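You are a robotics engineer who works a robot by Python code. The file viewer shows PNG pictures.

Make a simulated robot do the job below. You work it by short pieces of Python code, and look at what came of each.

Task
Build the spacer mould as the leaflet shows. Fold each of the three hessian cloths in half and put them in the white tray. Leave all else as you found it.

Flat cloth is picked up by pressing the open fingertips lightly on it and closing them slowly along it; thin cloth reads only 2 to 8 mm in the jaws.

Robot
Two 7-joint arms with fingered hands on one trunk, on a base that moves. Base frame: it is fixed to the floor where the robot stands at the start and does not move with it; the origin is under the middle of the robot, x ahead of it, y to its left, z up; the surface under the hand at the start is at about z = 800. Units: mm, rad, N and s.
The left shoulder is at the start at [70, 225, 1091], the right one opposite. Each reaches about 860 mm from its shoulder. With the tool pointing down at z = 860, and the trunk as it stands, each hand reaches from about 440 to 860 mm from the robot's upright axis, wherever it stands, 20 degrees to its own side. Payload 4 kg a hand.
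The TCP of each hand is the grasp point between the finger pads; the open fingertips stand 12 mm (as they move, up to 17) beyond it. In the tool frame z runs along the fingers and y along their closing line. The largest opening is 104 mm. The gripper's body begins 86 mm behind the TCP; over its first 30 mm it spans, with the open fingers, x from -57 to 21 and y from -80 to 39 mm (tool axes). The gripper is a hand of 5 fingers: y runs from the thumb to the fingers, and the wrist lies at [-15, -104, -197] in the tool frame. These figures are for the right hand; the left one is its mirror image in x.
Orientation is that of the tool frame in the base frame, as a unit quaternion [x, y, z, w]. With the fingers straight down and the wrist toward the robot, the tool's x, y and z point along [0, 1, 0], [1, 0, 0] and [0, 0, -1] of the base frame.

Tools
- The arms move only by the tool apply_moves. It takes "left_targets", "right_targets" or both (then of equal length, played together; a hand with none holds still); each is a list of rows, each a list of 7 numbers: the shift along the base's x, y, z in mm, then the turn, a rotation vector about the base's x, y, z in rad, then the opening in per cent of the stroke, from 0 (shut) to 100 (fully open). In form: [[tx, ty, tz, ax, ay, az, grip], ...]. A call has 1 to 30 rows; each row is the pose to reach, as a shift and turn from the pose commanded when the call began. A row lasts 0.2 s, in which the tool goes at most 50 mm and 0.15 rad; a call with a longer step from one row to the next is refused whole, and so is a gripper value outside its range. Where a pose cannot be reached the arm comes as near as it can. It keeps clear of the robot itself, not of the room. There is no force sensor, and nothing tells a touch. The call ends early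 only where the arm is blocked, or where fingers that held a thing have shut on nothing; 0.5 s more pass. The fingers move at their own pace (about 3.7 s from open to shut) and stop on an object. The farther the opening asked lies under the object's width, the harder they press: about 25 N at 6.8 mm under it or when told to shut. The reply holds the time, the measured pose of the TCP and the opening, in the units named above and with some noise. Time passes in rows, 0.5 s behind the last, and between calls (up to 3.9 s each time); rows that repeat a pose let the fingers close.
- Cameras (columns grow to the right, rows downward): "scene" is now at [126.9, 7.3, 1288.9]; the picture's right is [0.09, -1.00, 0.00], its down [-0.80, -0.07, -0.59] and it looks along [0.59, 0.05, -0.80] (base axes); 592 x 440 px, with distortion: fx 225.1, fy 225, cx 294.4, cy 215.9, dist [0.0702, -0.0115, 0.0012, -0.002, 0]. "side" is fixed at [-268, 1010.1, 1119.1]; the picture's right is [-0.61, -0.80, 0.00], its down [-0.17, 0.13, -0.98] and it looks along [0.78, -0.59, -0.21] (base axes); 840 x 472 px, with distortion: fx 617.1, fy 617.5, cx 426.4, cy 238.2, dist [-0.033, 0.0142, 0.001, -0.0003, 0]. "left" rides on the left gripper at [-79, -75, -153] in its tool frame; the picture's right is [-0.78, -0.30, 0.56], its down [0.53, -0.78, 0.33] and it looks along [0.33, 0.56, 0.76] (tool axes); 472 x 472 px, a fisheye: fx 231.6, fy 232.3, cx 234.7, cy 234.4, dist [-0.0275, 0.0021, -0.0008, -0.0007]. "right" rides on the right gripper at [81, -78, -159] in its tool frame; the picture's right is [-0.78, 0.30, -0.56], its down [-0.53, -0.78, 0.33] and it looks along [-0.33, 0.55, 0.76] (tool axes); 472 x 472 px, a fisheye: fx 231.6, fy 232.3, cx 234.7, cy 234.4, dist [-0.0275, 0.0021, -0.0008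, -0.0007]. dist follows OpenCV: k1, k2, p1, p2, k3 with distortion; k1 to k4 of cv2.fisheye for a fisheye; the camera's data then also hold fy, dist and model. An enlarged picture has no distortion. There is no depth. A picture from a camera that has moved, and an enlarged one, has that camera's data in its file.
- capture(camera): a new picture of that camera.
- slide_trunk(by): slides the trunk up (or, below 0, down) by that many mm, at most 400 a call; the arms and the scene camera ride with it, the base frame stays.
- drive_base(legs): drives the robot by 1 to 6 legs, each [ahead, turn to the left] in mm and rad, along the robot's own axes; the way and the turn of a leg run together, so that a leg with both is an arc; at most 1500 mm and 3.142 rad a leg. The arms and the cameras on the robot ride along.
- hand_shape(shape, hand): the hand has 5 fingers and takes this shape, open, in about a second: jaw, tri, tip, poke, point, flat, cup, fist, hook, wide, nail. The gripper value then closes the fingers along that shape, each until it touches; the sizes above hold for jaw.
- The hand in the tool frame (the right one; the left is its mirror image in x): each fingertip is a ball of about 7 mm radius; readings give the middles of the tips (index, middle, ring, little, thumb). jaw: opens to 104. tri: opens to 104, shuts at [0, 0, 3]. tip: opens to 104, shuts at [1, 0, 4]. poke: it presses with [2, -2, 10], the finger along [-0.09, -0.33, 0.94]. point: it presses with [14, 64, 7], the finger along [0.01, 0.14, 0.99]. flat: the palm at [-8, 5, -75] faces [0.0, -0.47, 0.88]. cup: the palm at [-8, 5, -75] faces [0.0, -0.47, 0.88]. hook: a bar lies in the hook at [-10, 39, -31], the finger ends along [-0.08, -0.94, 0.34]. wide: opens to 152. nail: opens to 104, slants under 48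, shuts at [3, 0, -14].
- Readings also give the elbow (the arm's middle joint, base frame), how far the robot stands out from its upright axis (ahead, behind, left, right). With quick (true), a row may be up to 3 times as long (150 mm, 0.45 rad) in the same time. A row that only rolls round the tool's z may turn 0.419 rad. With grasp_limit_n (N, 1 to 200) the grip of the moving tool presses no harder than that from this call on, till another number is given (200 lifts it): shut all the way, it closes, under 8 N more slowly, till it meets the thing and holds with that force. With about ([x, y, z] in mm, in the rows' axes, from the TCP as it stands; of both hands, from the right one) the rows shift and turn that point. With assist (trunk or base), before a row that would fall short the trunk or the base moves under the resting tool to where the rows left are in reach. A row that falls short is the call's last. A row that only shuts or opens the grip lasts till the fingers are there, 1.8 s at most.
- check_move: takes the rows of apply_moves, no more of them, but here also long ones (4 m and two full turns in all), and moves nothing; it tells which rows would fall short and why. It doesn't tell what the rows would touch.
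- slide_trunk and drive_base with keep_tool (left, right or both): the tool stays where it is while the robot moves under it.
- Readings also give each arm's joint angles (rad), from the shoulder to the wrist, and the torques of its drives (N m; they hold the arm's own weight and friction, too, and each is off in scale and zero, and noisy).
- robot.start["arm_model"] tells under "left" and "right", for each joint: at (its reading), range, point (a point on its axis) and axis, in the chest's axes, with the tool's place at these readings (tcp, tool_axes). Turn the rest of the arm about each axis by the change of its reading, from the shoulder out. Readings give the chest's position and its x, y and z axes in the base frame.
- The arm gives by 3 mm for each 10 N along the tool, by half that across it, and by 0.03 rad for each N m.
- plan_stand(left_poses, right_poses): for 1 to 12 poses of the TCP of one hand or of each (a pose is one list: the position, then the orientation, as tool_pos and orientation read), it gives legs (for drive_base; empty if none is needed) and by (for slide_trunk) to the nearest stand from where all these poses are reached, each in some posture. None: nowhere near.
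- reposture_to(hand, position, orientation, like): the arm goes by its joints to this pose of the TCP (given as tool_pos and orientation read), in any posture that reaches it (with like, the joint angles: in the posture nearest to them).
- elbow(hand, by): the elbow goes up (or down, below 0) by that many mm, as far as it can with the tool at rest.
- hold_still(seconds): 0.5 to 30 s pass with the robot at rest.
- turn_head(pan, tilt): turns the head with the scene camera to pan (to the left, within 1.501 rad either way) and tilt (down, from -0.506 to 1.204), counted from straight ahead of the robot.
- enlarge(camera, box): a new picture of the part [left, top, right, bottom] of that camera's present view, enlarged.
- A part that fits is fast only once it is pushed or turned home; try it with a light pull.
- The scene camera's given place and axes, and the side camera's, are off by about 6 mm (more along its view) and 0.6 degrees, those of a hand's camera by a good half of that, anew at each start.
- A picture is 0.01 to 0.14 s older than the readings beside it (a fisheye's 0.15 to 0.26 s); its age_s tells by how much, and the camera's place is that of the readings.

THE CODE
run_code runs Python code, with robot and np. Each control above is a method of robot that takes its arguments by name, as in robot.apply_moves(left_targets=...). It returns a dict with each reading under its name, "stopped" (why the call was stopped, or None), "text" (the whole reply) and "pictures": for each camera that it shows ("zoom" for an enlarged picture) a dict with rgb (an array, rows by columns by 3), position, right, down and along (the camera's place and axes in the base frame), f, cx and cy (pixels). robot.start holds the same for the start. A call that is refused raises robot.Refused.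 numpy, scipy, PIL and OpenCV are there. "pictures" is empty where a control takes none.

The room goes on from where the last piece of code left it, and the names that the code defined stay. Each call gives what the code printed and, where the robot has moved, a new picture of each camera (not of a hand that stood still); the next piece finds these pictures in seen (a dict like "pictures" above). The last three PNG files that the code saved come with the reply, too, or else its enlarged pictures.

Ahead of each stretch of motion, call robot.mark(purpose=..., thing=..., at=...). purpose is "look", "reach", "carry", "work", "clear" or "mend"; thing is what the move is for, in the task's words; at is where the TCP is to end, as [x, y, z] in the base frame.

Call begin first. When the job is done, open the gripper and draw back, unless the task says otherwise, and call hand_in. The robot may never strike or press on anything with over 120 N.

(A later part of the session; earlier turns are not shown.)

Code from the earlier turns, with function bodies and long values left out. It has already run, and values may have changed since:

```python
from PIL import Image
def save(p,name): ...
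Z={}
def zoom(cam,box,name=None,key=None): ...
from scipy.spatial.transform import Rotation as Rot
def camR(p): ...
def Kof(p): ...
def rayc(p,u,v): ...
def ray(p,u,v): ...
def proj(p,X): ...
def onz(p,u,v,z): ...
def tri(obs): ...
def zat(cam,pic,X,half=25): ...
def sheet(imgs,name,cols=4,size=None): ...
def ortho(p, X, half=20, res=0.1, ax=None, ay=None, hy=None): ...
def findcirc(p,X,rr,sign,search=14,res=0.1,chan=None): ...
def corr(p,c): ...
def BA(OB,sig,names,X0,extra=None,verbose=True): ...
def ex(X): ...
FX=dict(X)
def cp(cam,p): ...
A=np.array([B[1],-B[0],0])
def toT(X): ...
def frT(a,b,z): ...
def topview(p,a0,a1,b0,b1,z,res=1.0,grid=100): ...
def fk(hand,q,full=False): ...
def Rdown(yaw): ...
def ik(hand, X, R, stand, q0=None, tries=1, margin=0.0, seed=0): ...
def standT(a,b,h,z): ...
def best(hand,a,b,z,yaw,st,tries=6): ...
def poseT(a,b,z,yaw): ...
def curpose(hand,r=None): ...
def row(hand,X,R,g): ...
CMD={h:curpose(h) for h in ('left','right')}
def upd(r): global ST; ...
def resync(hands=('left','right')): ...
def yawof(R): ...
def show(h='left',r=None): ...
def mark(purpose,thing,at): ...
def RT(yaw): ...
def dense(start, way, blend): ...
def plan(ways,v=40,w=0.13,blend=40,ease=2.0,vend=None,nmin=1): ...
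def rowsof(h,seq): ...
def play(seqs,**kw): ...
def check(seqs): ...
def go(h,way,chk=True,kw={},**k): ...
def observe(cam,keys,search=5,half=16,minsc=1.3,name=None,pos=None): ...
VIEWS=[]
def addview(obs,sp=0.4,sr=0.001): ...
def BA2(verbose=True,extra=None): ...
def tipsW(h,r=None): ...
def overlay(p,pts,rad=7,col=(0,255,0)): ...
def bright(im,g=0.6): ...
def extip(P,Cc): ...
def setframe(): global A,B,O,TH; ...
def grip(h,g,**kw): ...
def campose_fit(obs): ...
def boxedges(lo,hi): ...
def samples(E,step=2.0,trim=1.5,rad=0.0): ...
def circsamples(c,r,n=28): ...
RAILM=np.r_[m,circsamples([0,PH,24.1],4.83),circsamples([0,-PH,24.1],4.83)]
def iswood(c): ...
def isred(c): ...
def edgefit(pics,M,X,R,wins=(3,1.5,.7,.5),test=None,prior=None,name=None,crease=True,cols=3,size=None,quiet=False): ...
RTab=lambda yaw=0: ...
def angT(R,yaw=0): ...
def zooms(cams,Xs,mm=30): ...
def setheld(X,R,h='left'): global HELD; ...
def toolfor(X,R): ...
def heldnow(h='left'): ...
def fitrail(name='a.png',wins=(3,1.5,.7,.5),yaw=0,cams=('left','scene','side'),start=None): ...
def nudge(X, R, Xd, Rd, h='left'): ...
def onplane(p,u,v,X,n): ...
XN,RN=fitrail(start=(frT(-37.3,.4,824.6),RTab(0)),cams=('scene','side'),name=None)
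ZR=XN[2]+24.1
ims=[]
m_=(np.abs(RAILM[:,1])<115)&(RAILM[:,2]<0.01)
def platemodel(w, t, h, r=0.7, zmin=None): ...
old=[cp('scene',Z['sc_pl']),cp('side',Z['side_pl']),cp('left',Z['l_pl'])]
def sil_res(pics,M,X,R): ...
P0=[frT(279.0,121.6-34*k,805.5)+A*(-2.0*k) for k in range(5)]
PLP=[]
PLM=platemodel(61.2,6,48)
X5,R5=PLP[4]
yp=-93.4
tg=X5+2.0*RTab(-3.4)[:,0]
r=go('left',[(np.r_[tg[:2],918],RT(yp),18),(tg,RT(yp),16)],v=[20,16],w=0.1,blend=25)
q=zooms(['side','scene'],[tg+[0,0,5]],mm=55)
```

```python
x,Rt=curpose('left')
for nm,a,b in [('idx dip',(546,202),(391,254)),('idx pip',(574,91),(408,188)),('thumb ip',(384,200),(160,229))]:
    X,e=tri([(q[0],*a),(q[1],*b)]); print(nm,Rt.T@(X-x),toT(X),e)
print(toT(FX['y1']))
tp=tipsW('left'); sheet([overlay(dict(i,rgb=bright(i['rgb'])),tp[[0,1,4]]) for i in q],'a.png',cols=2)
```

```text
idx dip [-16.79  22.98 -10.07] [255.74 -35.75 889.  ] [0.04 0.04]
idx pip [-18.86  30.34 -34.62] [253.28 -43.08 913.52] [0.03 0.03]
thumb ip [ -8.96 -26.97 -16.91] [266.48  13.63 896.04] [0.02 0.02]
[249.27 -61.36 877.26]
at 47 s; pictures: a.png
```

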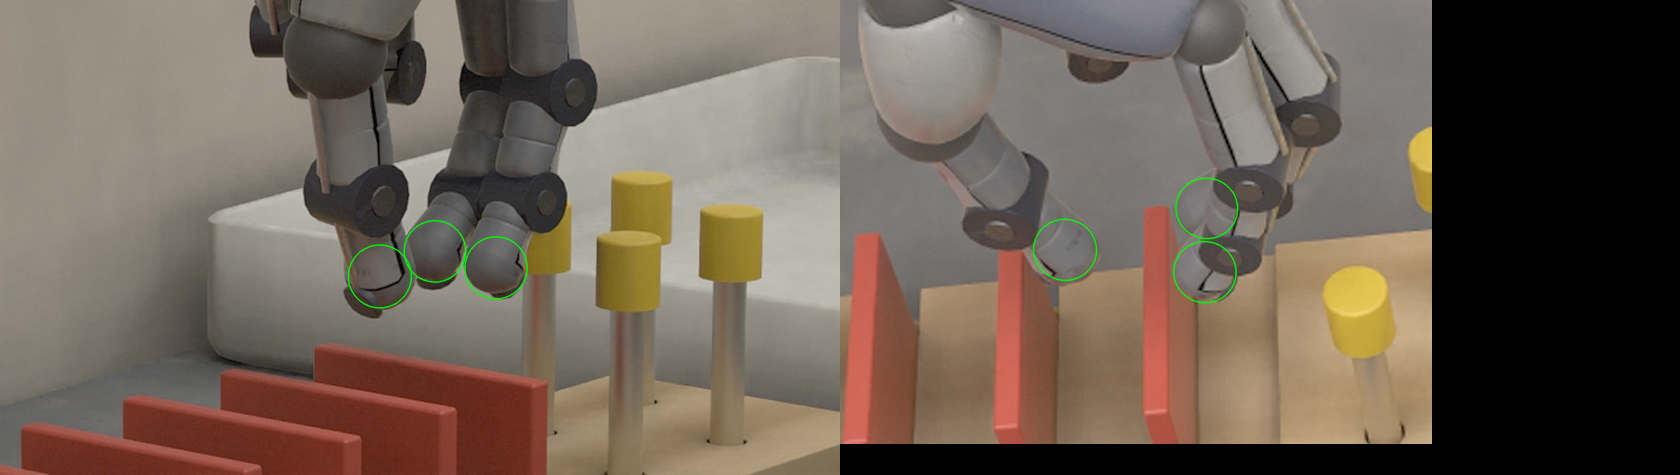

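```python
def fitplate(start,cams=('scene','side'),name='a.png',wins=(3,1.5,.7,.5),prior=(5,.1),M=None,yaw=0):
    X,R=start; pics=zooms(cams,[X+R@[0,0,26]],mm=42)
    X,R=edgefit(pics,PLM if M is None else M,X,R,wins=wins,test=isred,name=name,prior=prior,size=560)
    print('plate',toT(X),angT(R,yaw),'ends',toT(X+R@[-30.6,0,0]),toT(X+R@[30.6,0,0])); return X,R
PLMU=platemodel(61.2,6,48,zmin=14)
tg[2]=848
r=go('left',[(tg,RT(yp),16)],v=12)
X,R=fitplate(PLP[4],M=PLMU,name=None)
if np.linalg.norm(X-PLP[4][0])<2:
    r=grip('left',0,grasp_limit_n=12)
    X,R=fitplate(PLP[4],M=PLMU,cams=('left','scene','side'))
```

```text
5 rows: every row is in reach
left t 48.7 stop None T [274.09 -13.93 849.1 ] yaw -93.34 err [-0.19 -0.23  1.1 ] [0.22 0.14 0.06] w 17.8 q [ 0.95  0.34 -0.81  0.42  1.56 -1.19 -1.62] elb [336.0, 321.0, 1159.0] chest [0.1, 0.4, 1330.9]
fit ['65:0.02', '52:0.03']
plate [272.25 -13.99 805.62] [-0.2  -0.03 -3.42] ends [241.7  -12.17 805.6 ] [302.8  -15.82 805.64]
left t 50.4 stop None T [274.1  -14.24 849.5 ] yaw -93.23 err [-0.18 -0.55  1.5 ] [0.2  0.25 0.17] w 1.6 q [ 0.95  0.34 -0.81  0.42  1.56 -1.19 -1.62] elb [336.0, 321.0, 1159.0] chest [0.1, 0.1, 1330.9]
[[-8.3, 5.9, 4.7], [8.4, 6.9, 2.8], [23.9, -7.6, -60.7], [35.3, -7.4, -65.5], [0.3, -9.8, 3.4]]
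fit ['21:0.04', '68:0.03', '53:0.05']
plate [272.45 -14.28 805.83] [-2.57 -0.25 -4.87] ends [241.96 -11.69 805.64] [302.94 -16.87 806.02]
at 50 s; pictures: scene, left, side, a.png
```

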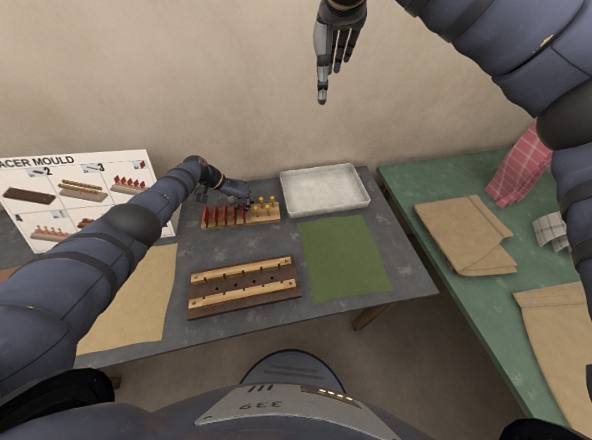

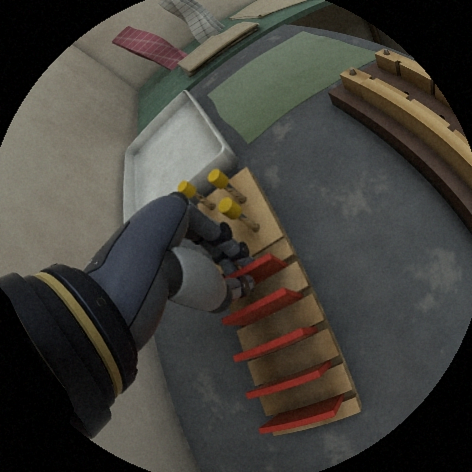

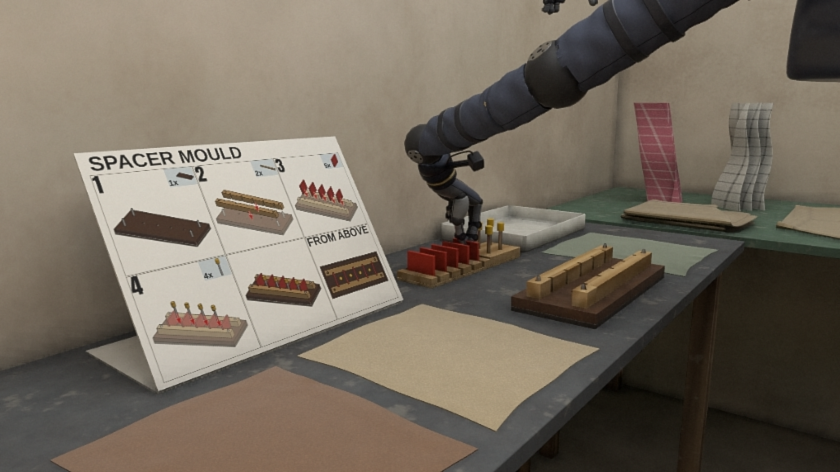

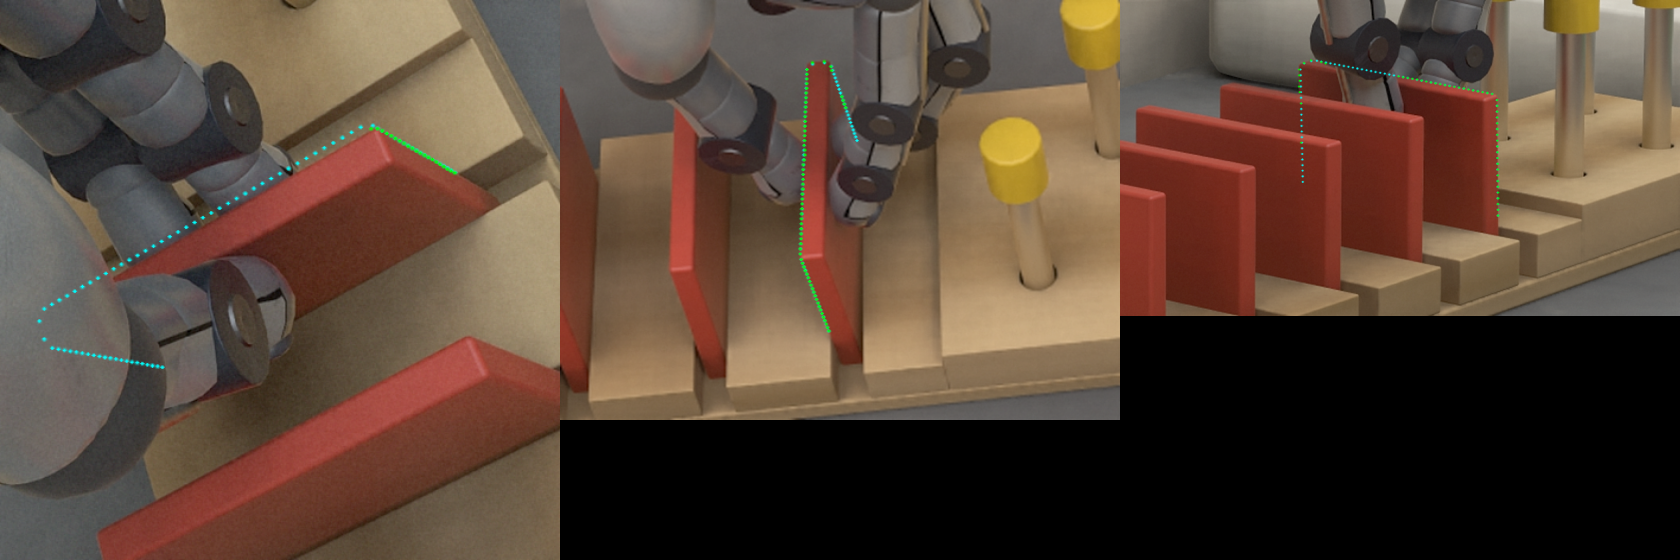

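```python
setheld(X,R); print(HELD[0])
SLOT=[(0.45-0.0018*b,b+0.47) for b in (-111.9,-55.95,0,55.95,111.9)]
def carry_plate(k,zh=857):
    x0,R0=CMD['left']; x1,R1=toolfor(frT(*SLOT[k],zh-1),RTab(0))
    mark('carry','red plate of the spacer mould',x1+[0,0,823.4-zh])
    return go('left',[(x0+[0,0,16],R0,0),(np.r_[x0[:2],927],R0,0),(np.r_[x1[:2],925],R1,0),(x1,R1,0)],v=[12,35,42,12],blend=[0,30,18],ease=2.5)
r=carry_plate(0); print(r['left_fingertips'])
X,R=fitplate(heldnow(),wins=(6,3,1.5,.7,.5))
```

```text
[-1.5   0.32 43.67]
14 rows: every row is in reach
left t 53.6 stop None T [   2.05 -113.62  900.9 ] yaw -88.61 err [-0.52 -0.42  1.28] [-0.22  0.2  -0.23] w 0.3 q [ 0.54  0.69 -1.06  1.94  0.96 -1.02 -0.28] elb [215.0, 422.0, 1108.0] chest [0.1, 0.0, 1330.7]
[[-8.6, 5.2, 4.6], [9.0, 7.7, 3.8], [25.2, -3.6, -66.6], [36.7, -6.4, -70.8], [0.3, -9.8, 3.4]]
fit ['121:0.05', '103:0.02']
plate [   0.74 -107.53  857.21] [ 4.86  0.35 -3.47] ends [ -29.8  -105.68  857.47] [  31.29 -109.37  856.94]
at 54 s; pictures: scene, left, side, a.png
```

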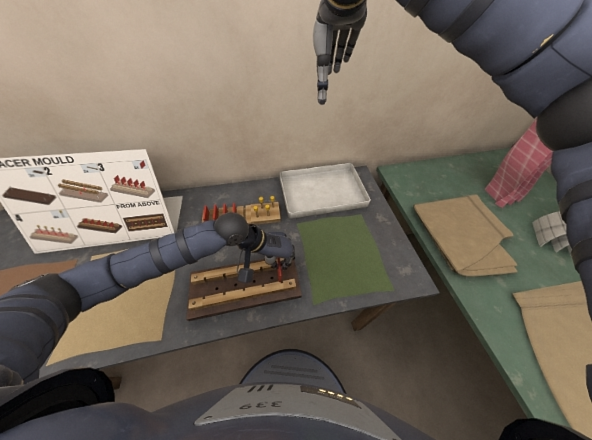

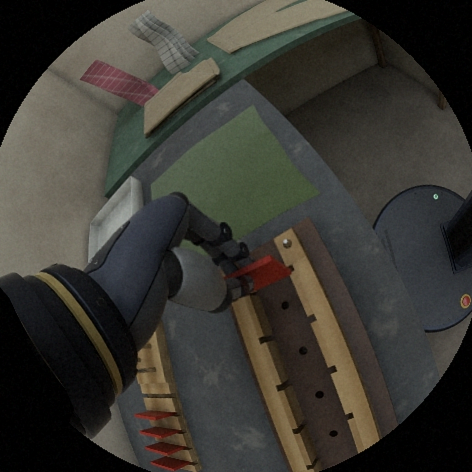

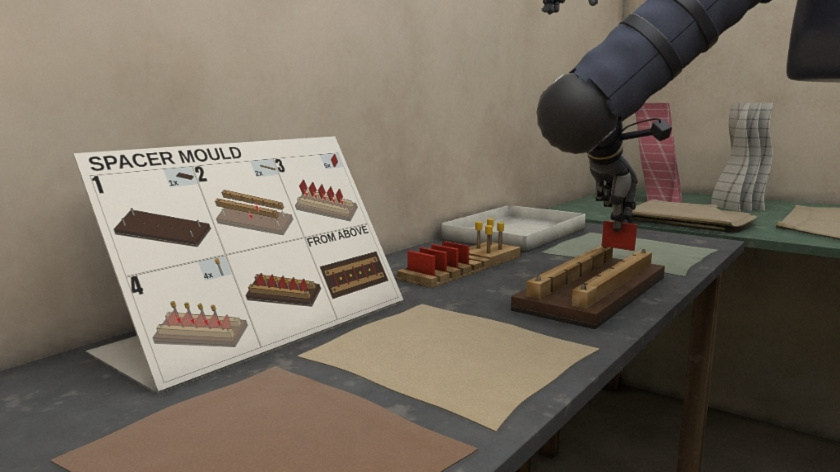

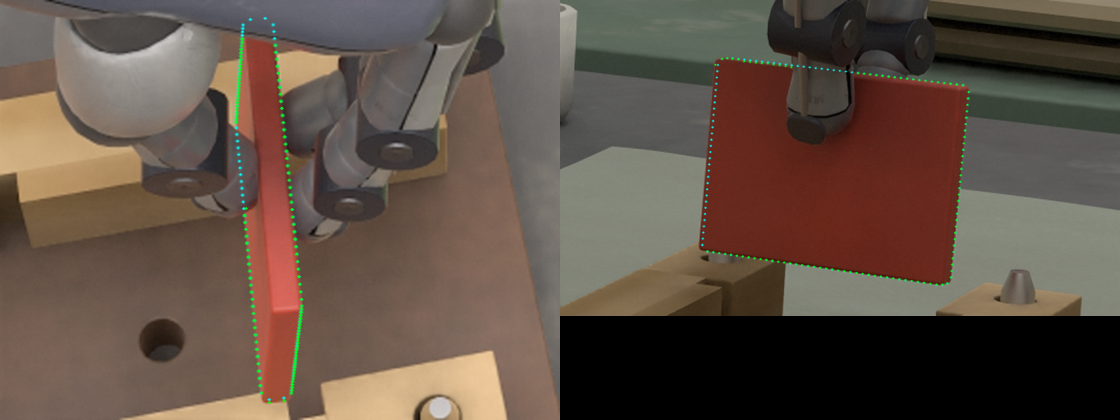

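```python
setheld(X,R); print(HELD[0],np.degrees(Rot.from_matrix(RT(-90)@HELD[1]@RTab(0).T).as_rotvec()))
x1,R1=nudge(X,R,frT(*SLOT[0],850.5),RTab(0))
r=go('left',[(x1,R1,0)],v=5,w=0.04,ease=1.5); print(r['left_fingertips'])
X,R=fitplate(heldnow()); print(SLOT[0])
```

```text
[-0.58 -4.08 43.94] [ 2.31  0.07 -4.85]
4 rows: every row is in reach
left t 54.7 stop None T [   2.23 -113.35  894.  ] yaw -84.76 err [-0.22  0.02  0.75] [-0.2   0.04  0.13] w 0.3 q [ 0.46  0.73 -1.03  1.95  0.93 -0.9  -0.26] elb [195.0, 431.0, 1104.0] chest [0.4, 0.0, 1330.7]
[[-8.6, 5.2, 4.6], [9.0, 7.7, 3.8], [25.2, -3.6, -66.6], [36.7, -6.4, -70.8], [0.3, -9.8, 3.4]]
fit ['107:0.05', '93:0.03']
plate [   0.68 -111.04  849.66] [ 0.09 -0.12  0.27] ends [ -29.92 -111.18  849.59] [  31.28 -110.9   849.73]
(0.65142, -111.43)
at 55 s; pictures: scene, left, side, a.png
```

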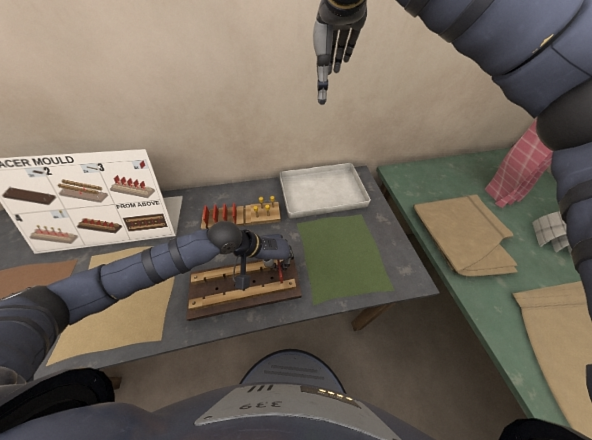

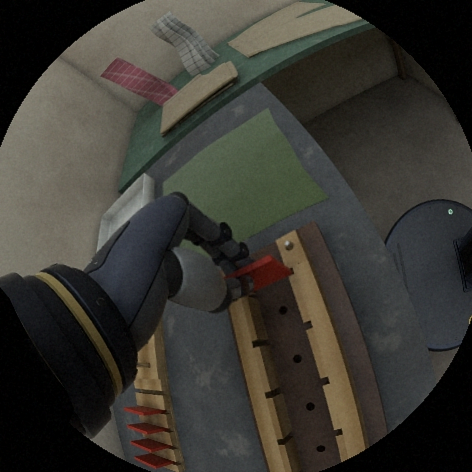

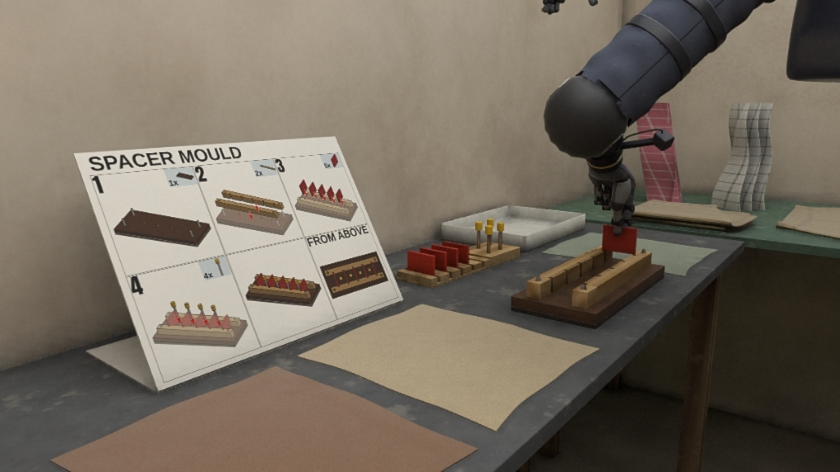

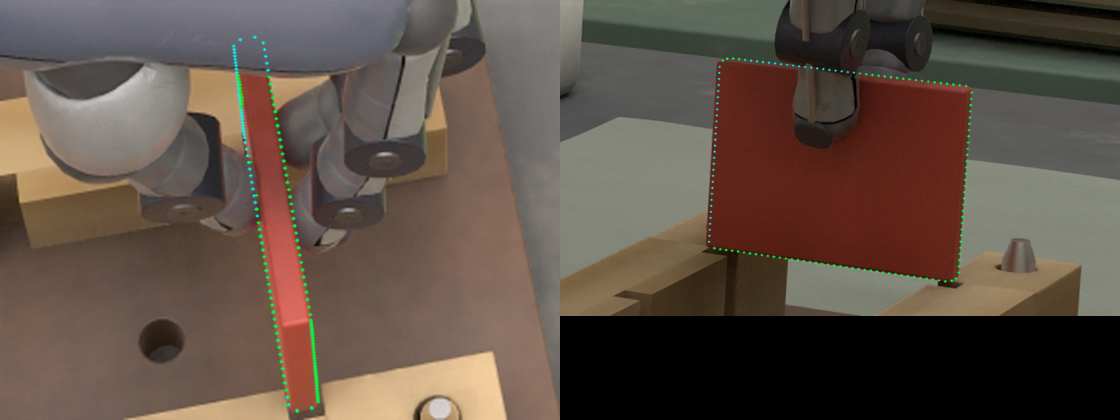

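```python
setheld(X,R)
x1,R1=nudge(X,R,frT(*SLOT[0],849),RTab(0.2)); x2=x1+[0,0,-5]
r=go('left',[(x1,R1,0),(x2,R1,0)],v=[0.8,2.5],ease=0,blend=0)
X,R=fitplate(heldnow())
if X[2]<846 and np.abs(angT(R)).max()<1.5:
    setheld(X,R); x1,R1=nudge(X,R,frT(*SLOT[0],822.6),RTab(0.2))
    r=go('left',[(x1,R1,0)],v=7,ease=1.5); X,R=fitplate(heldnow(),name='b.png')
```

```text
3 rows: every row is in reach
left t 55.7 stop None T [   1.86 -113.56  888.3 ] yaw -84.76 err [-0.65  0.14  0.71] [-0.08 -0.05  0.2 ] w 0.3 q [ 0.46  0.72 -1.03  1.94  0.93 -0.89 -0.26] elb [194.0, 430.0, 1103.0] chest [0.2, 0.3, 1330.7]
fit ['101:0.06', '89:0.06']
plate [   0.46 -111.27  844.14] [ 0.08 -0.17  0.33] ends [ -30.14 -111.44  844.04] [  31.06 -111.09  844.23]
5 rows: every row is in reach
left t 57.1 stop None T [   3.03 -114.21  868.  ] yaw -85.23 err [ 0.2  -0.4   1.95] [ 0.04 -0.21 -0.15] w 0.0 q [ 0.45  0.7  -1.05  1.88  0.93 -0.84 -0.31] elb [192.0, 425.0, 1097.9] chest [-0.1, 0.2, 1330.7]
fit ['99:0.07', '52:0.03']
plate [   1.9  -111.38  823.42] [-0.23 -0.13 -0.66] ends [ -28.69 -111.03  823.36] [  32.5  -111.74  823.49]
at 57 s; pictures: scene, left, side, a.png, b.png
```

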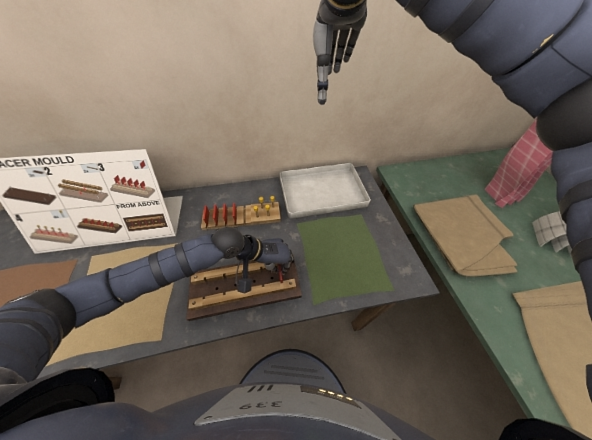

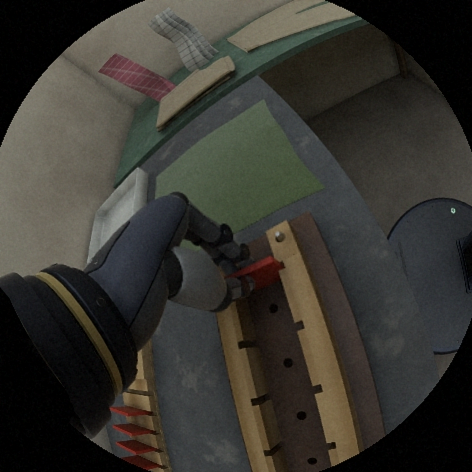

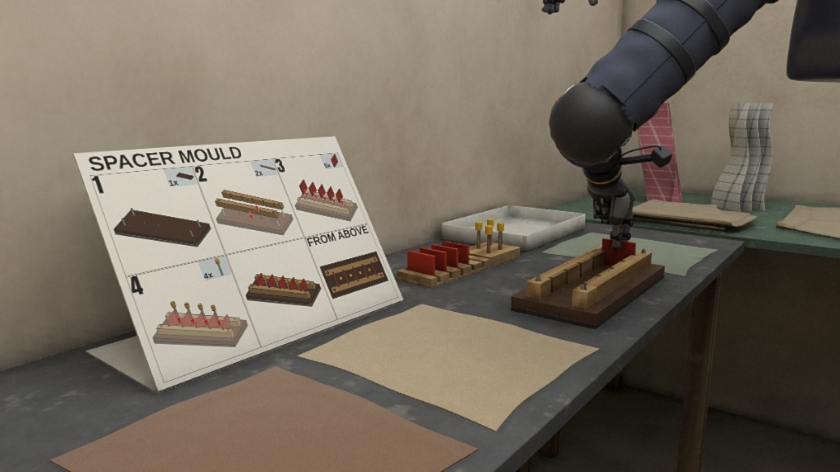

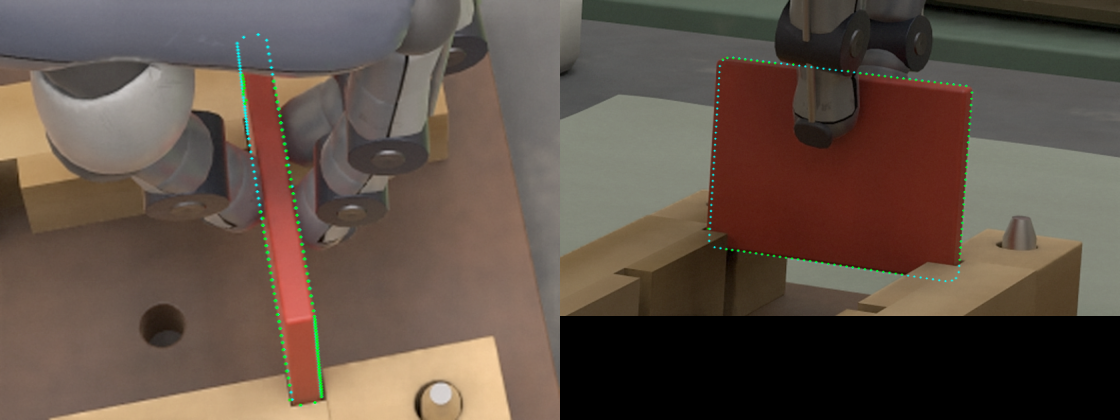

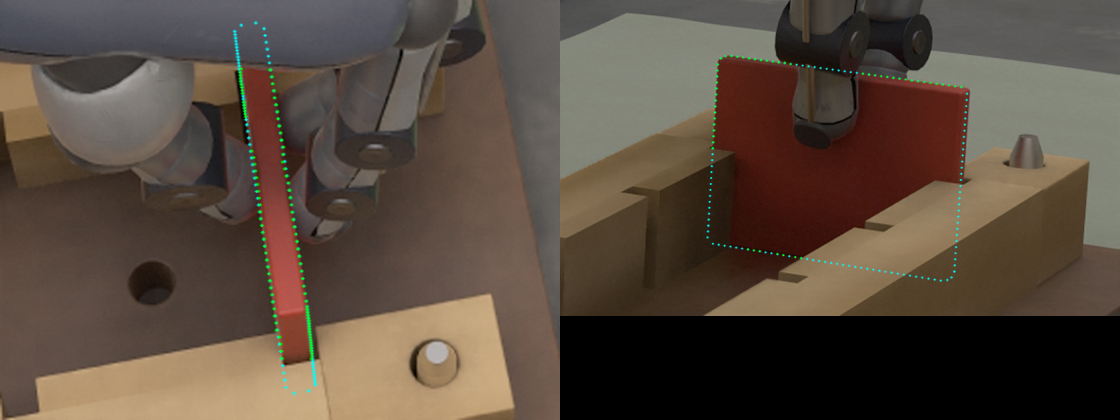

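```python
HP=(np.array([0.0,-4.08,43.9]),HELD[1].copy())
print(HELD[0],np.degrees(Rot.from_matrix(RT(-90)@HELD[1]@RTab(0).T).as_rotvec()))
def pick_plate(j):
    global HELD
    x0,R0=CMD['left']
    mark('clear','red plate of the spacer mould',x0+[0,0,35])
    r=play({'left':[(x0,R0,17)]})
    Xp,Rp=PLP[j]; Rp=RTab(-3.4); Rt=Rp@HP[1].T; x1=Xp-Rt@HP[0]+[0,0,-1.3]
    mark('reach','red plate of the spacer mould',x1)
    r=go('left',[(np.r_[x0[:2],912],R0,17),(np.r_[x1[:2],912],Rt,16),(x1+[0,0,22],Rt,16),(x1,Rt,16)],v=[25,42,25,11],blend=[22,25,0])
    X,R=fitplate(PLP[j],M=PLMU,name='a.png')
    if np.linalg.norm(X-PLP[j][0])<2 and not r['stopped']:
        r=grip('left',0,grasp_limit_n=12)
        X,R=fitplate((X,R),M=PLMU,name='b.png'); setheld(X,R); print(HELD[0])
        return True
    return False
ok=pick_plate(3)
```

```text
[-0.78 -4.13 44.05] [ 2.4   0.05 -4.91]
15 rows: every row is in reach
left t 61.9 stop None T [274.16  17.57 849.5 ] yaw -88.35 err [-0.75 -0.49  1.04] [-0.27  0.06  0.12] w 15.7 q [ 0.9   0.44 -0.82  0.52  1.65 -1.17 -1.57] elb [317.0, 353.0, 1152.0] chest [0.3, 0.1, 1330.7]
fit ['78:0.02', '52:0.02']
plate [274.18  20.   805.71] [-0.22 -0.02 -3.4 ] ends [243.63  21.82 805.7 ] [304.72  18.18 805.73]
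left t 63.4 stop None T [274.59  17.97 849.5 ] yaw -88.35 err [-0.32 -0.09  1.04] [-0.14 -0.03  0.12] w 0.5 q [ 0.9   0.44 -0.82  0.52  1.65 -1.17 -1.57] elb [317.0, 353.0, 1152.0] chest [0.3, 0.3, 1330.7]
[[-10.1, 6.0, 3.5], [9.0, 8.4, 4.5], [24.8, -7.0, -61.1], [34.8, -6.9, -67.1], [-0.2, -9.3, 3.8]]
fit ['69:0.03', '50:0.05']
plate [273.71  20.53 806.14] [ 2.45  0.88 -4.83] ends [243.22  23.1  806.66] [304.2   17.97 805.62]
[-0.25 -4.43 43.22]
at 63 s; pictures: scene, left, side, a.png, b.png
```

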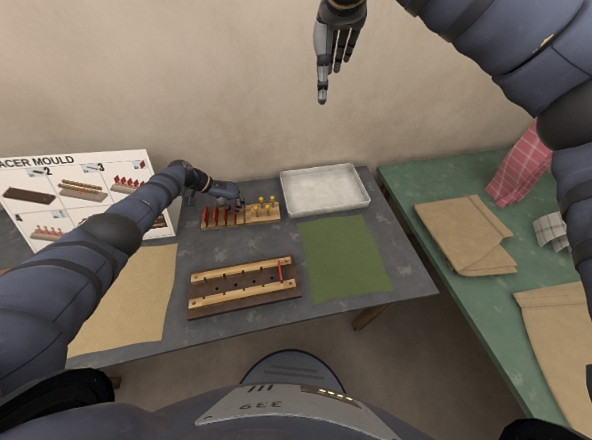

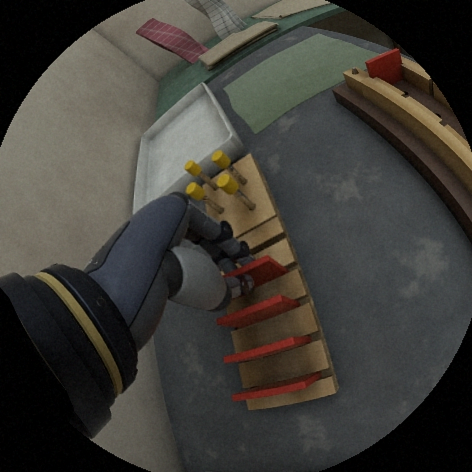

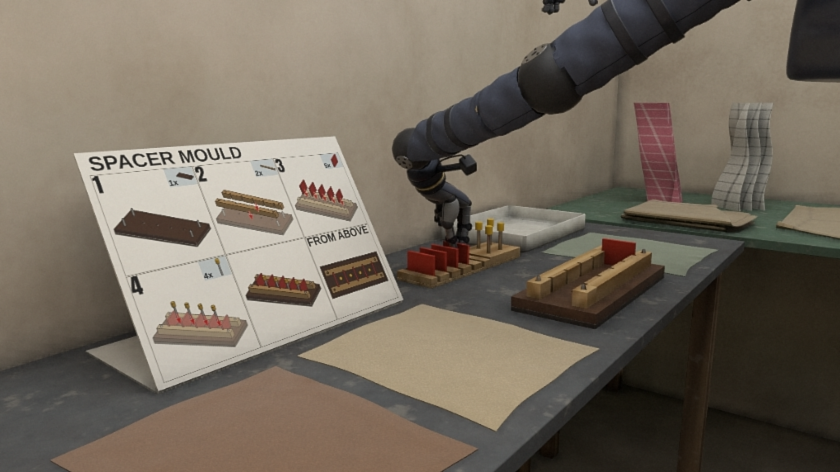

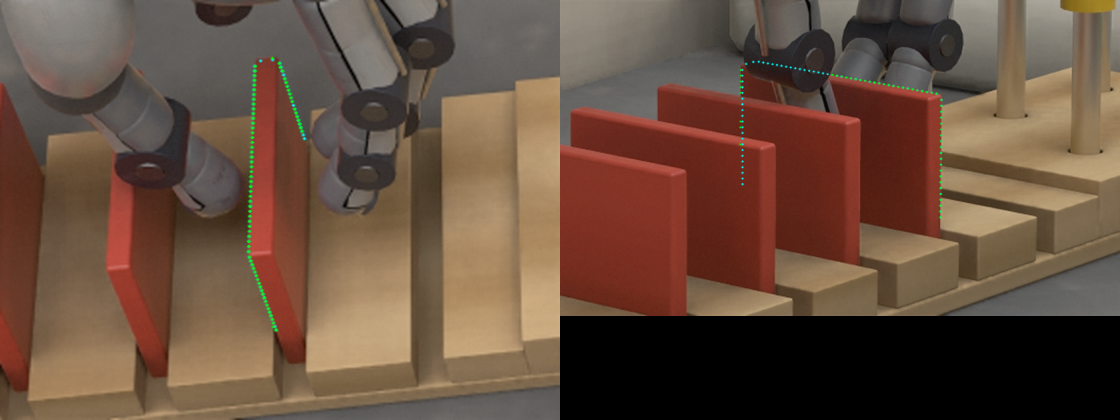

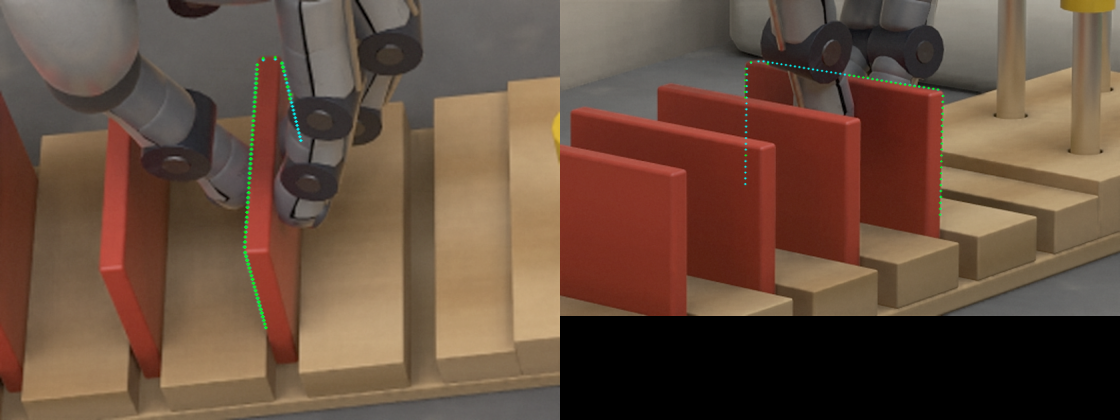

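```python
def place_plate(k):
    r=carry_plate(k,zh=855)
    X,R=fitplate(heldnow(),wins=(6,3,1.5,.7,.5)); setheld(X,R)
    tgt=frT(*SLOT[k],850.6)
    for it in range(3):
        e=np.array([toT(X+R@[s*30.6,0,0])[1]-SLOT[k][1]-s*0.12 for s in(-1,1)]); ea=toT(X)[0]-SLOT[k][0]
        if np.abs(e).max()<0.7 and abs(ea)<1.2 and np.abs(angT(R)).max()<1.2: break
        tgt[2]=max(850.4,X[2]-4)
        x1,R1=nudge(X,R,tgt,RTab(0.2)); r=go('left',[(x1,R1,0)],v=5,w=0.04,ease=1.5,chk=False)
        X,R=fitplate(heldnow()); setheld(X,R)
    else: return False
    x1,R1=nudge(X,R,frT(*SLOT[k],849.2),RTab(0.2)); x2=x1+[0,0,-5.2]
    r=go('left',[(x1,R1,0),(x2,R1,0)],v=[max(0.8,min(3,X[2]-849.2)),2.6],ease=0,blend=0,chk=False)
    X,R=fitplate(heldnow())
    if X[2]<846 and np.abs(angT(R)).max()<1.5:
        setheld(X,R); x1=CMD['left'][0]+[0,0,822.6-X[2]]
        r=go('left',[(x1,CMD['left'][1],0)],v=7,ease=1.5,chk=False); X,R=fitplate(heldnow(),name='b.png')
        return X[2]<824.3
    return False
ok=place_plate(1); print(ok)
```

```text
14 rows: every row is in reach
left t 66.5 stop None T [  0.41 -56.14 898.7 ] yaw -83.80 err [-0.49 -0.01  1.26] [ 0.13  0.15 -0.24] w 0.5 q [ 0.37  0.92 -0.97  2.03  1.04 -0.75 -0.36] elb [157.0, 478.0, 1137.0] chest [0.1, 0.2, 1331.4]
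fit ['87:0.04', '97:0.08']
plate [  0.67 -54.95 854.99] [-0.05 -0.19 -0.27] ends [-29.93 -54.8  854.89] [ 31.27 -55.1  855.09]
left t 67.5 stop None T [  1.09 -56.65 894.6 ] yaw -83.24 err [0.16 0.04 1.17] [ 0.04 -0.15 -0.14] w 0.0 q [ 0.36  0.92 -0.97  2.02  1.03 -0.74 -0.35] elb [156.0, 477.0, 1135.0] chest [0.3, 0.3, 1331.4]
fit ['86:0.03', '103:0.10']
plate [  1.31 -55.76 850.84] [-0.5  -0.55  0.  ] ends [-29.29 -55.76 850.55] [ 31.91 -55.76 851.14]
left t 68.6 stop None T [  0.52 -57.21 888.  ] yaw -82.74 err [-0.07 -0.42  1.41] [-0.29 -0.22  0.11] w 0.0 q [ 0.36  0.91 -0.98  2.    1.03 -0.74 -0.35] elb [156.0, 474.0, 1132.0] chest [0.3, 0.3, 1331.4]
fit ['85:0.04', '86:0.08']
plate [  0.31 -56.16 844.09] [-0.31 -0.4   0.05] ends [-30.29 -56.18 843.88] [ 30.91 -56.13 844.31]
left t 70.0 stop None T [  0.34 -56.75 867.4 ] yaw -82.75 err [-0.25  0.04  2.31] [ 0.04 -0.15  0.11] w 0.0 q [ 0.34  0.88 -1.    1.95  1.02 -0.71 -0.39] elb [155.0, 469.0, 1125.0] chest [-0.2, 0.1, 1331.5]
fit ['88:0.08', '46:0.03']
plate [ -0.03 -52.98 823.68] [2.9  0.03 0.88] ends [-30.62 -53.45 823.68] [ 30.57 -52.51 823.67]
True
at 70 s; pictures: scene, left, side, a.png, b.png
```

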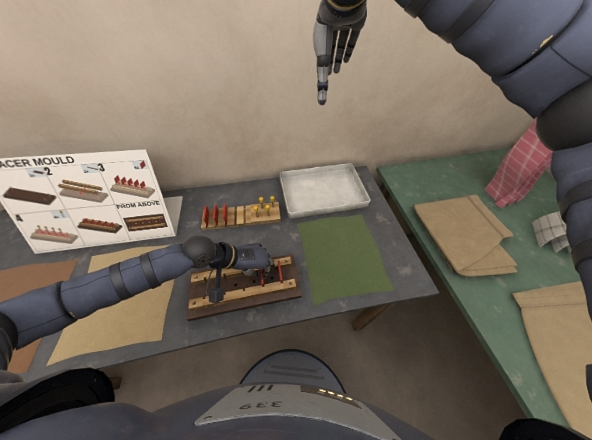

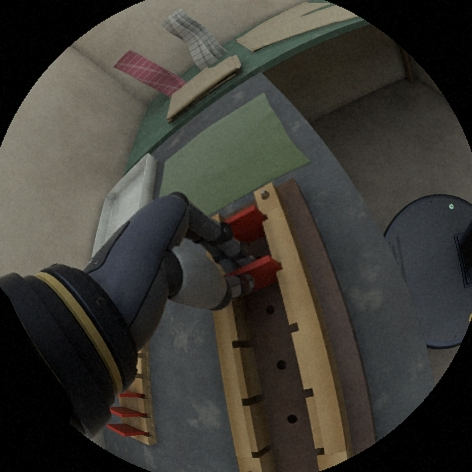

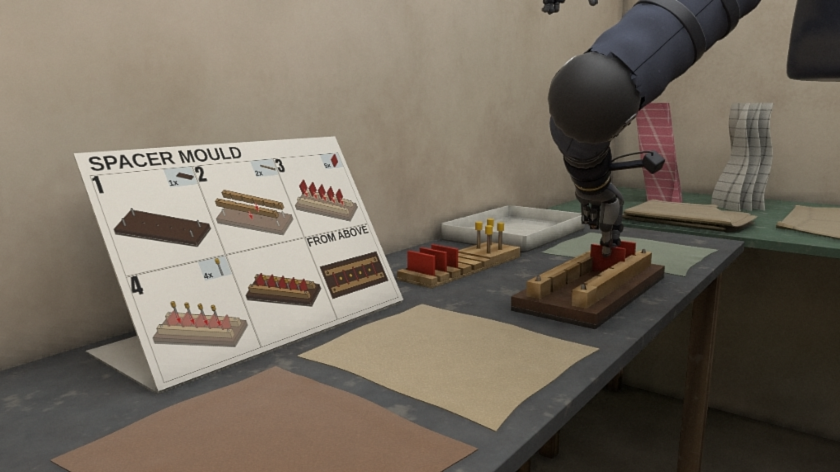

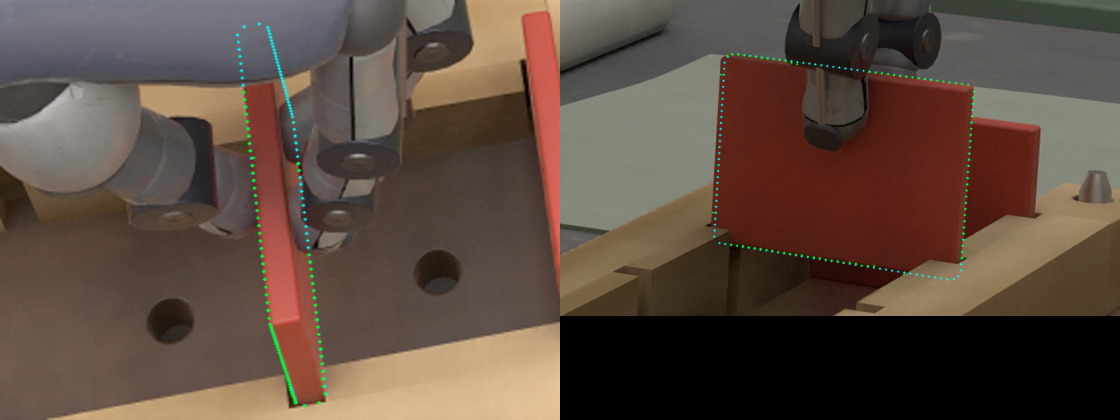

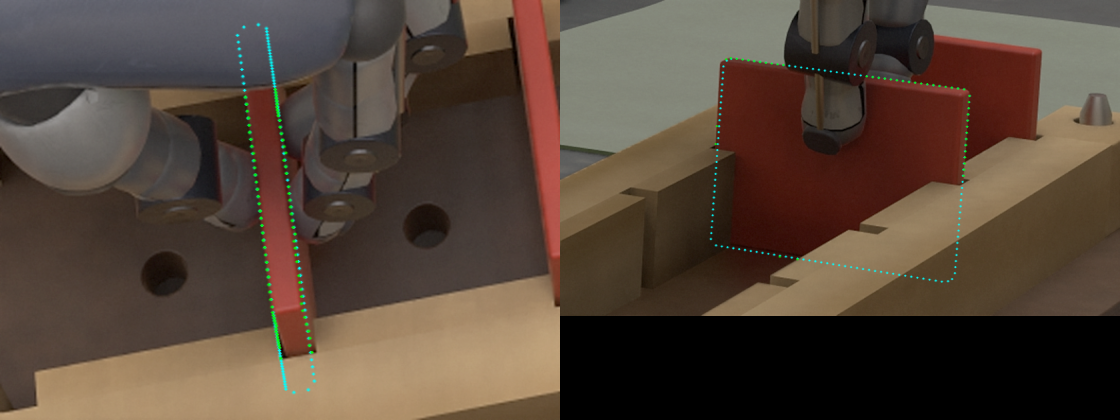

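```python
ok=pick_plate(2)
if ok: ok=place_plate(2)
print(ok)
```

```text
14 rows: every row is in reach
left t 74.6 stop None T [277.06  51.69 850.2 ] yaw -88.47 err [ 0.1  -0.25  1.71] [-0.14 -0.04  0.01] w 16.7 q [ 0.91  0.47 -0.82  0.47  1.69 -1.2  -1.65] elb [316.0, 363.0, 1158.0] chest [0.5, 0.0, 1331.4]
fit ['83:0.02', '53:0.01']
plate [276.24  53.98 805.71] [-0.09 -0.02 -3.44] ends [245.69  55.82 805.7 ] [306.78  52.15 805.72]
left t 76.3 stop None T [277.07  52.1  849.7 ] yaw -88.47 err [0.12 0.16 1.21] [-0.13 -0.15  0.01] w 0.8 q [ 0.91  0.47 -0.82  0.46  1.69 -1.2  -1.66] elb [316.0, 362.0, 1158.0] chest [0.2, 0.3, 1331.4]
[[-8.3, 7.7, 4.4], [8.9, 8.0, 3.5], [24.7, -6.5, -61.3], [36.4, -6.3, -66.0], [-0.5, -7.8, 2.9]]
fit ['70:0.03', '52:0.03']
plate [276.32  54.4  805.94] [ 2.99  0.25 -2.01] ends [245.74  55.47 806.1 ] [306.91  53.33 805.78]
[-0.22 -4.19 43.63]
14 rows: every row is in reach
left t 79.5 stop None T [  0.32   0.26 898.4 ] yaw -86.34 err [-0.73 -0.23  0.58] [-0.29  0.05  0.12] w 1.1 q [ 0.3   1.09 -0.93  2.03  1.32 -0.66 -0.64] elb [131.0, 510.0, 1175.0] chest [0.0, 0.2, 1331.3]
fit ['86:0.03', '104:0.08']
plate [ -0.2   -1.14 854.48] [-2.58  1.14  3.71] ends [-30.73  -3.1  855.13] [ 30.33   0.83 853.83]
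left t 80.8 stop None T [  0.65  -0.04 894.9 ] yaw -90.23 err [-0.23 -0.13  1.03] [-0.07 -0.05 -0.17] w 1.4 q [ 0.34  1.06 -0.95  2.02  1.28 -0.73 -0.66] elb [139.0, 505.0, 1170.0] chest [0.0, 0.2, 1331.3]
fit ['81:0.02', '100:0.09']
plate [  0.35   0.56 851.04] [ 0.13 -0.27  0.21] ends [-30.25   0.45 850.89] [ 30.95   0.67 851.18]
left t 81.8 stop None T [  1.09   0.04 888.  ] yaw -90.23 err [-0.09 -0.05  1.17] [ 0.12 -0.27 -0.15] w 0.5 q [ 0.33  1.05 -0.95  2.    1.29 -0.72 -0.68] elb [139.0, 503.0, 1167.0] chest [0.2, 0.3, 1331.3]
fit ['78:0.05', '91:0.06']
plate [  1.25   0.52 844.15] [-0.36  0.06 -1.23] ends [-29.34   1.18 844.18] [ 31.84  -0.14 844.11]
left t 83.2 stop None T [  1.09   0.04 867.5 ] yaw -90.23 err [-0.09 -0.05  2.22] [ 0.12 -0.27 -0.15] w 0.5 q [ 0.32  1.02 -0.97  1.95  1.29 -0.69 -0.72] elb [139.0, 498.0, 1158.0] chest [-0.1, 0.2, 1331.4]
fit ['59:0.05', '57:0.06']
plate [  1.34   0.54 823.66] [-0.59 -0.3  -0.58] ends [-29.26   0.85 823.5 ] [ 31.94   0.23 823.82]
True
at 83 s; pictures: scene, left, side, a.png, b.png
```

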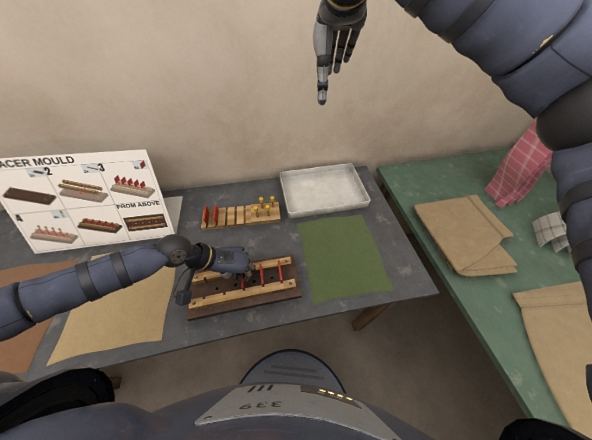

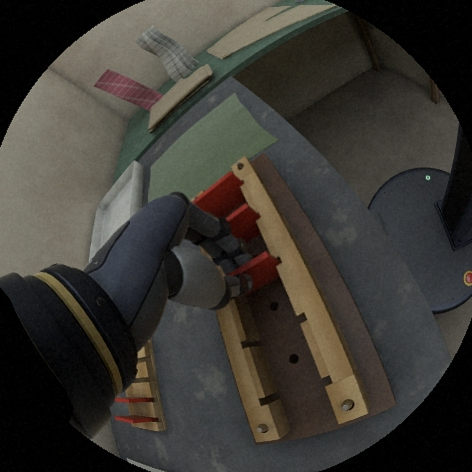

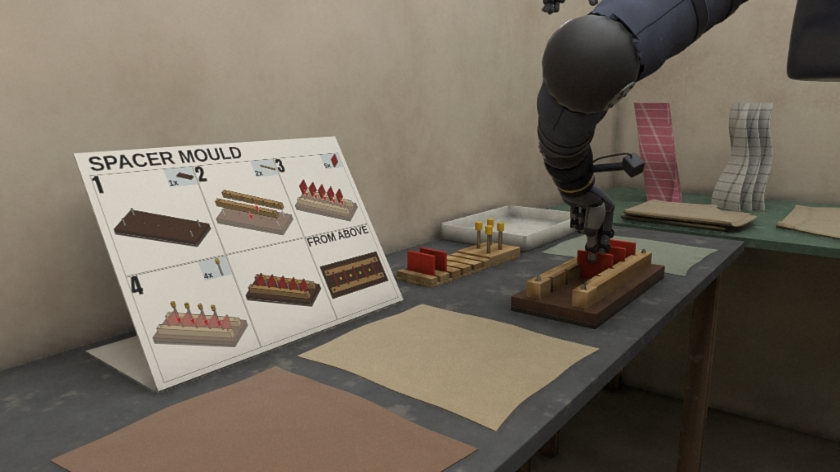

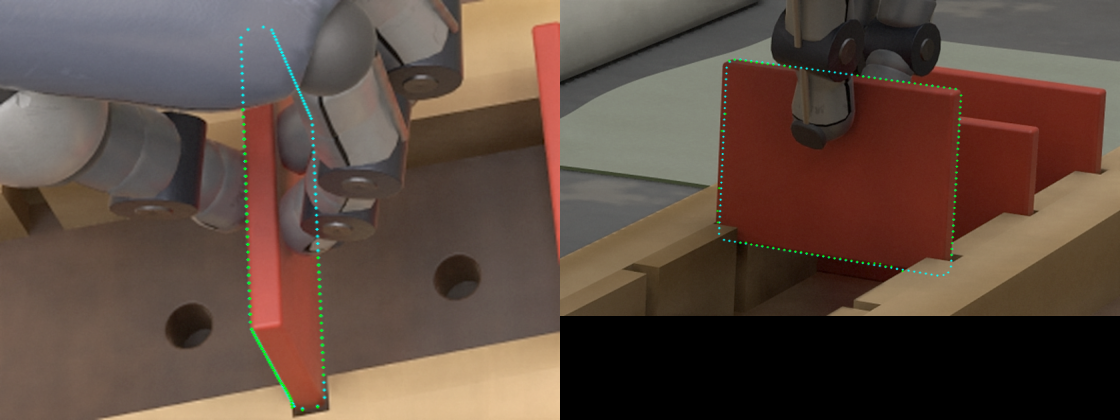

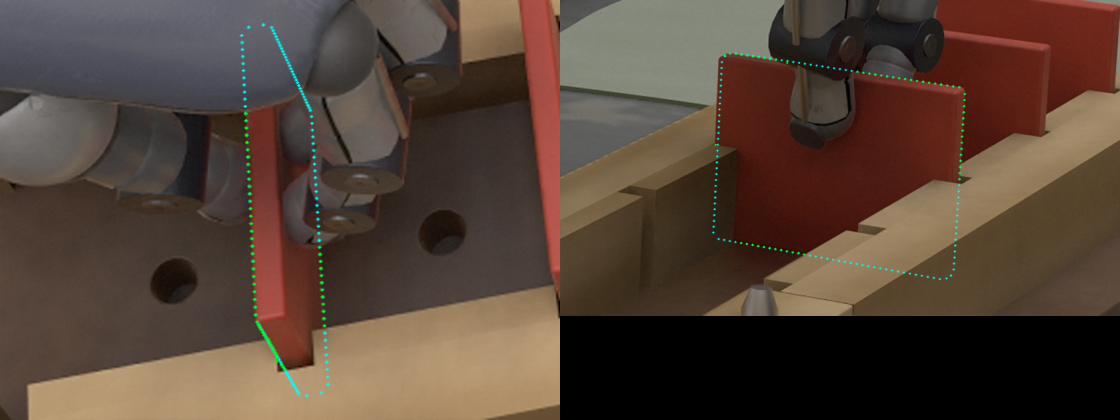

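```python
sd=cp('side',seen['side']); sc=cp('scene',seen['scene'])
LT,e=tri([(sd,335,137),(sc,146,150)]); print(toT(LT),e)
LB,e=tri([(sd,402,299),(sc,176,237)]); print(toT(LB),e)
LB2=onz(sd,158,390,800); print(toT(LB2))
n=np.cross(LT-LB,LB2-LB); n/=np.linalg.norm(n); n*=np.sign(n[2])
def dleaf(P):
    e1=(LB2-LB); e2=LT-LB; s=np.clip((P-LB)@e1/(e1@e1),0,1); t=np.clip((P-LB)@e2/(e2@e2),0,1); return np.linalg.norm(P-(LB+s*e1+t*e2))
for j in (2,1,0):
  for dz in (0,63):
    Xp,Rp=PLP[j]; Rp=RTab(-3.4); Rt=Rp@HP[1].T; x1=Xp-Rt@HP[0]+[0,0,dz]
    o=ik('left',x1,Rt,(0,0,0,1331.5),q0=[0.91,0.47,-0.82,0.47,1.69,-1.2,-1.65]); q=o[0][1]
    P=fk('left',q,True)[2]+[0,0,1331.5]
    print(j,dz,q,'wrist',toT(P[5]),'d',[round(dleaf(p)) for p in (P[6],P[5],(P[5]+P[4])/2,P[4],P[3])])
```

```text
[ 379.3   229.13 1063.31] [0.4 0.4]
[229.51 234.3  804.08] [3.82 3.82]
[259.17 646.33 800.  ]
2 0 [ 0.89  0.44 -0.64  0.45  1.52 -1.24 -1.66] wrist [ 291.37  164.58 1042.5 ] d [110, 93, 177, 274, 374]
2 63 [ 0.87  0.59 -0.73  0.79  1.59 -1.28 -1.42] wrist [ 291.38  164.59 1105.49] d [125, 117, 195, 286, 383]
1 0 [ 0.92  0.45 -0.6   0.35  1.51 -1.28 -1.76] wrist [ 293.38  198.38 1042.55] d [79, 71, 170, 273, 374]
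1 63 [ 0.87  0.62 -0.71  0.74  1.61 -1.32 -1.49] wrist [ 293.39  198.39 1105.54] d [99, 100, 192, 289, 387]
Traceback (most recent call last):
  File "code54", line 11, in <module>
    o=ik('left',x1,Rt,(0,0,0,1331.5),q0=[0.91,0.47,-0.82,0.47,1.69,-1.2,-1.65]); q=o[0][1]
                                                                                   ~^^^
IndexError: list index out of range
at 83 s; pictures: none, as the robot has not moved
```

```python
for j in (1,0):
  for lean in (0,6,10):
    Xp,Rp=PLP[j]; Rp=RTab(-3.4); Rt=Rp@HP[1].T; x1=Xp-Rt@HP[0]+[0,0,-1.3]
    Rt=Rot.from_rotvec(-np.radians(lean)*Rp[:,1]).as_matrix()@Rt
    x0,R0=CMD['left']
    s=plan({'left':[(np.r_[x0[:2],912],R0,17),(np.r_[x1[:2],912],Rt,16),(x1+[0,0,22],Rt,16),(x1,Rt,16)]},v=[25,42,25,11],blend=[22,25,0]); check(s)
    o=ik('left',x1,Rt,(0,0,0,1331.5),q0=[0.91,0.47,-0.82,0.47,1.69,-1.2,-1.65])
    if o:
        q=o[0][1]; P=fk('left',q,True)[2]+[0,0,1331.5]; print(j,lean,q,'wrist',toT(P[5]),'d',[round(dleaf(p)) for p in (P[6],P[5])])
```

```text
14 rows: every row is in reach
1 0 [ 0.92  0.45 -0.59  0.33  1.51 -1.28 -1.77] wrist [ 293.38  198.38 1041.25] d [79, 71]
14 rows: every row is in reach
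1 6 [ 0.77  0.55 -0.59  0.64  1.54 -1.19 -1.69] wrist [ 273.23  199.58 1040.99] d [87, 86]
14 rows: every row is in reach
1 10 [ 0.7   0.58 -0.57  0.76  1.54 -1.13 -1.68] wrist [ 259.86  200.38 1039.65] d [92, 96]
15 rows: every row is in reach
15 rows: every row is in reach
0 6 [ 0.79  0.56 -0.55  0.55  1.55 -1.23 -1.78] wrist [ 275.36  233.47 1041.06] d [63, 79]
15 rows: every row is in reach
0 10 [ 0.71  0.6  -0.52  0.69  1.56 -1.17 -1.76] wrist [ 261.99  234.27 1039.72] d [70, 90]
at 83 s; pictures: scene, side
```

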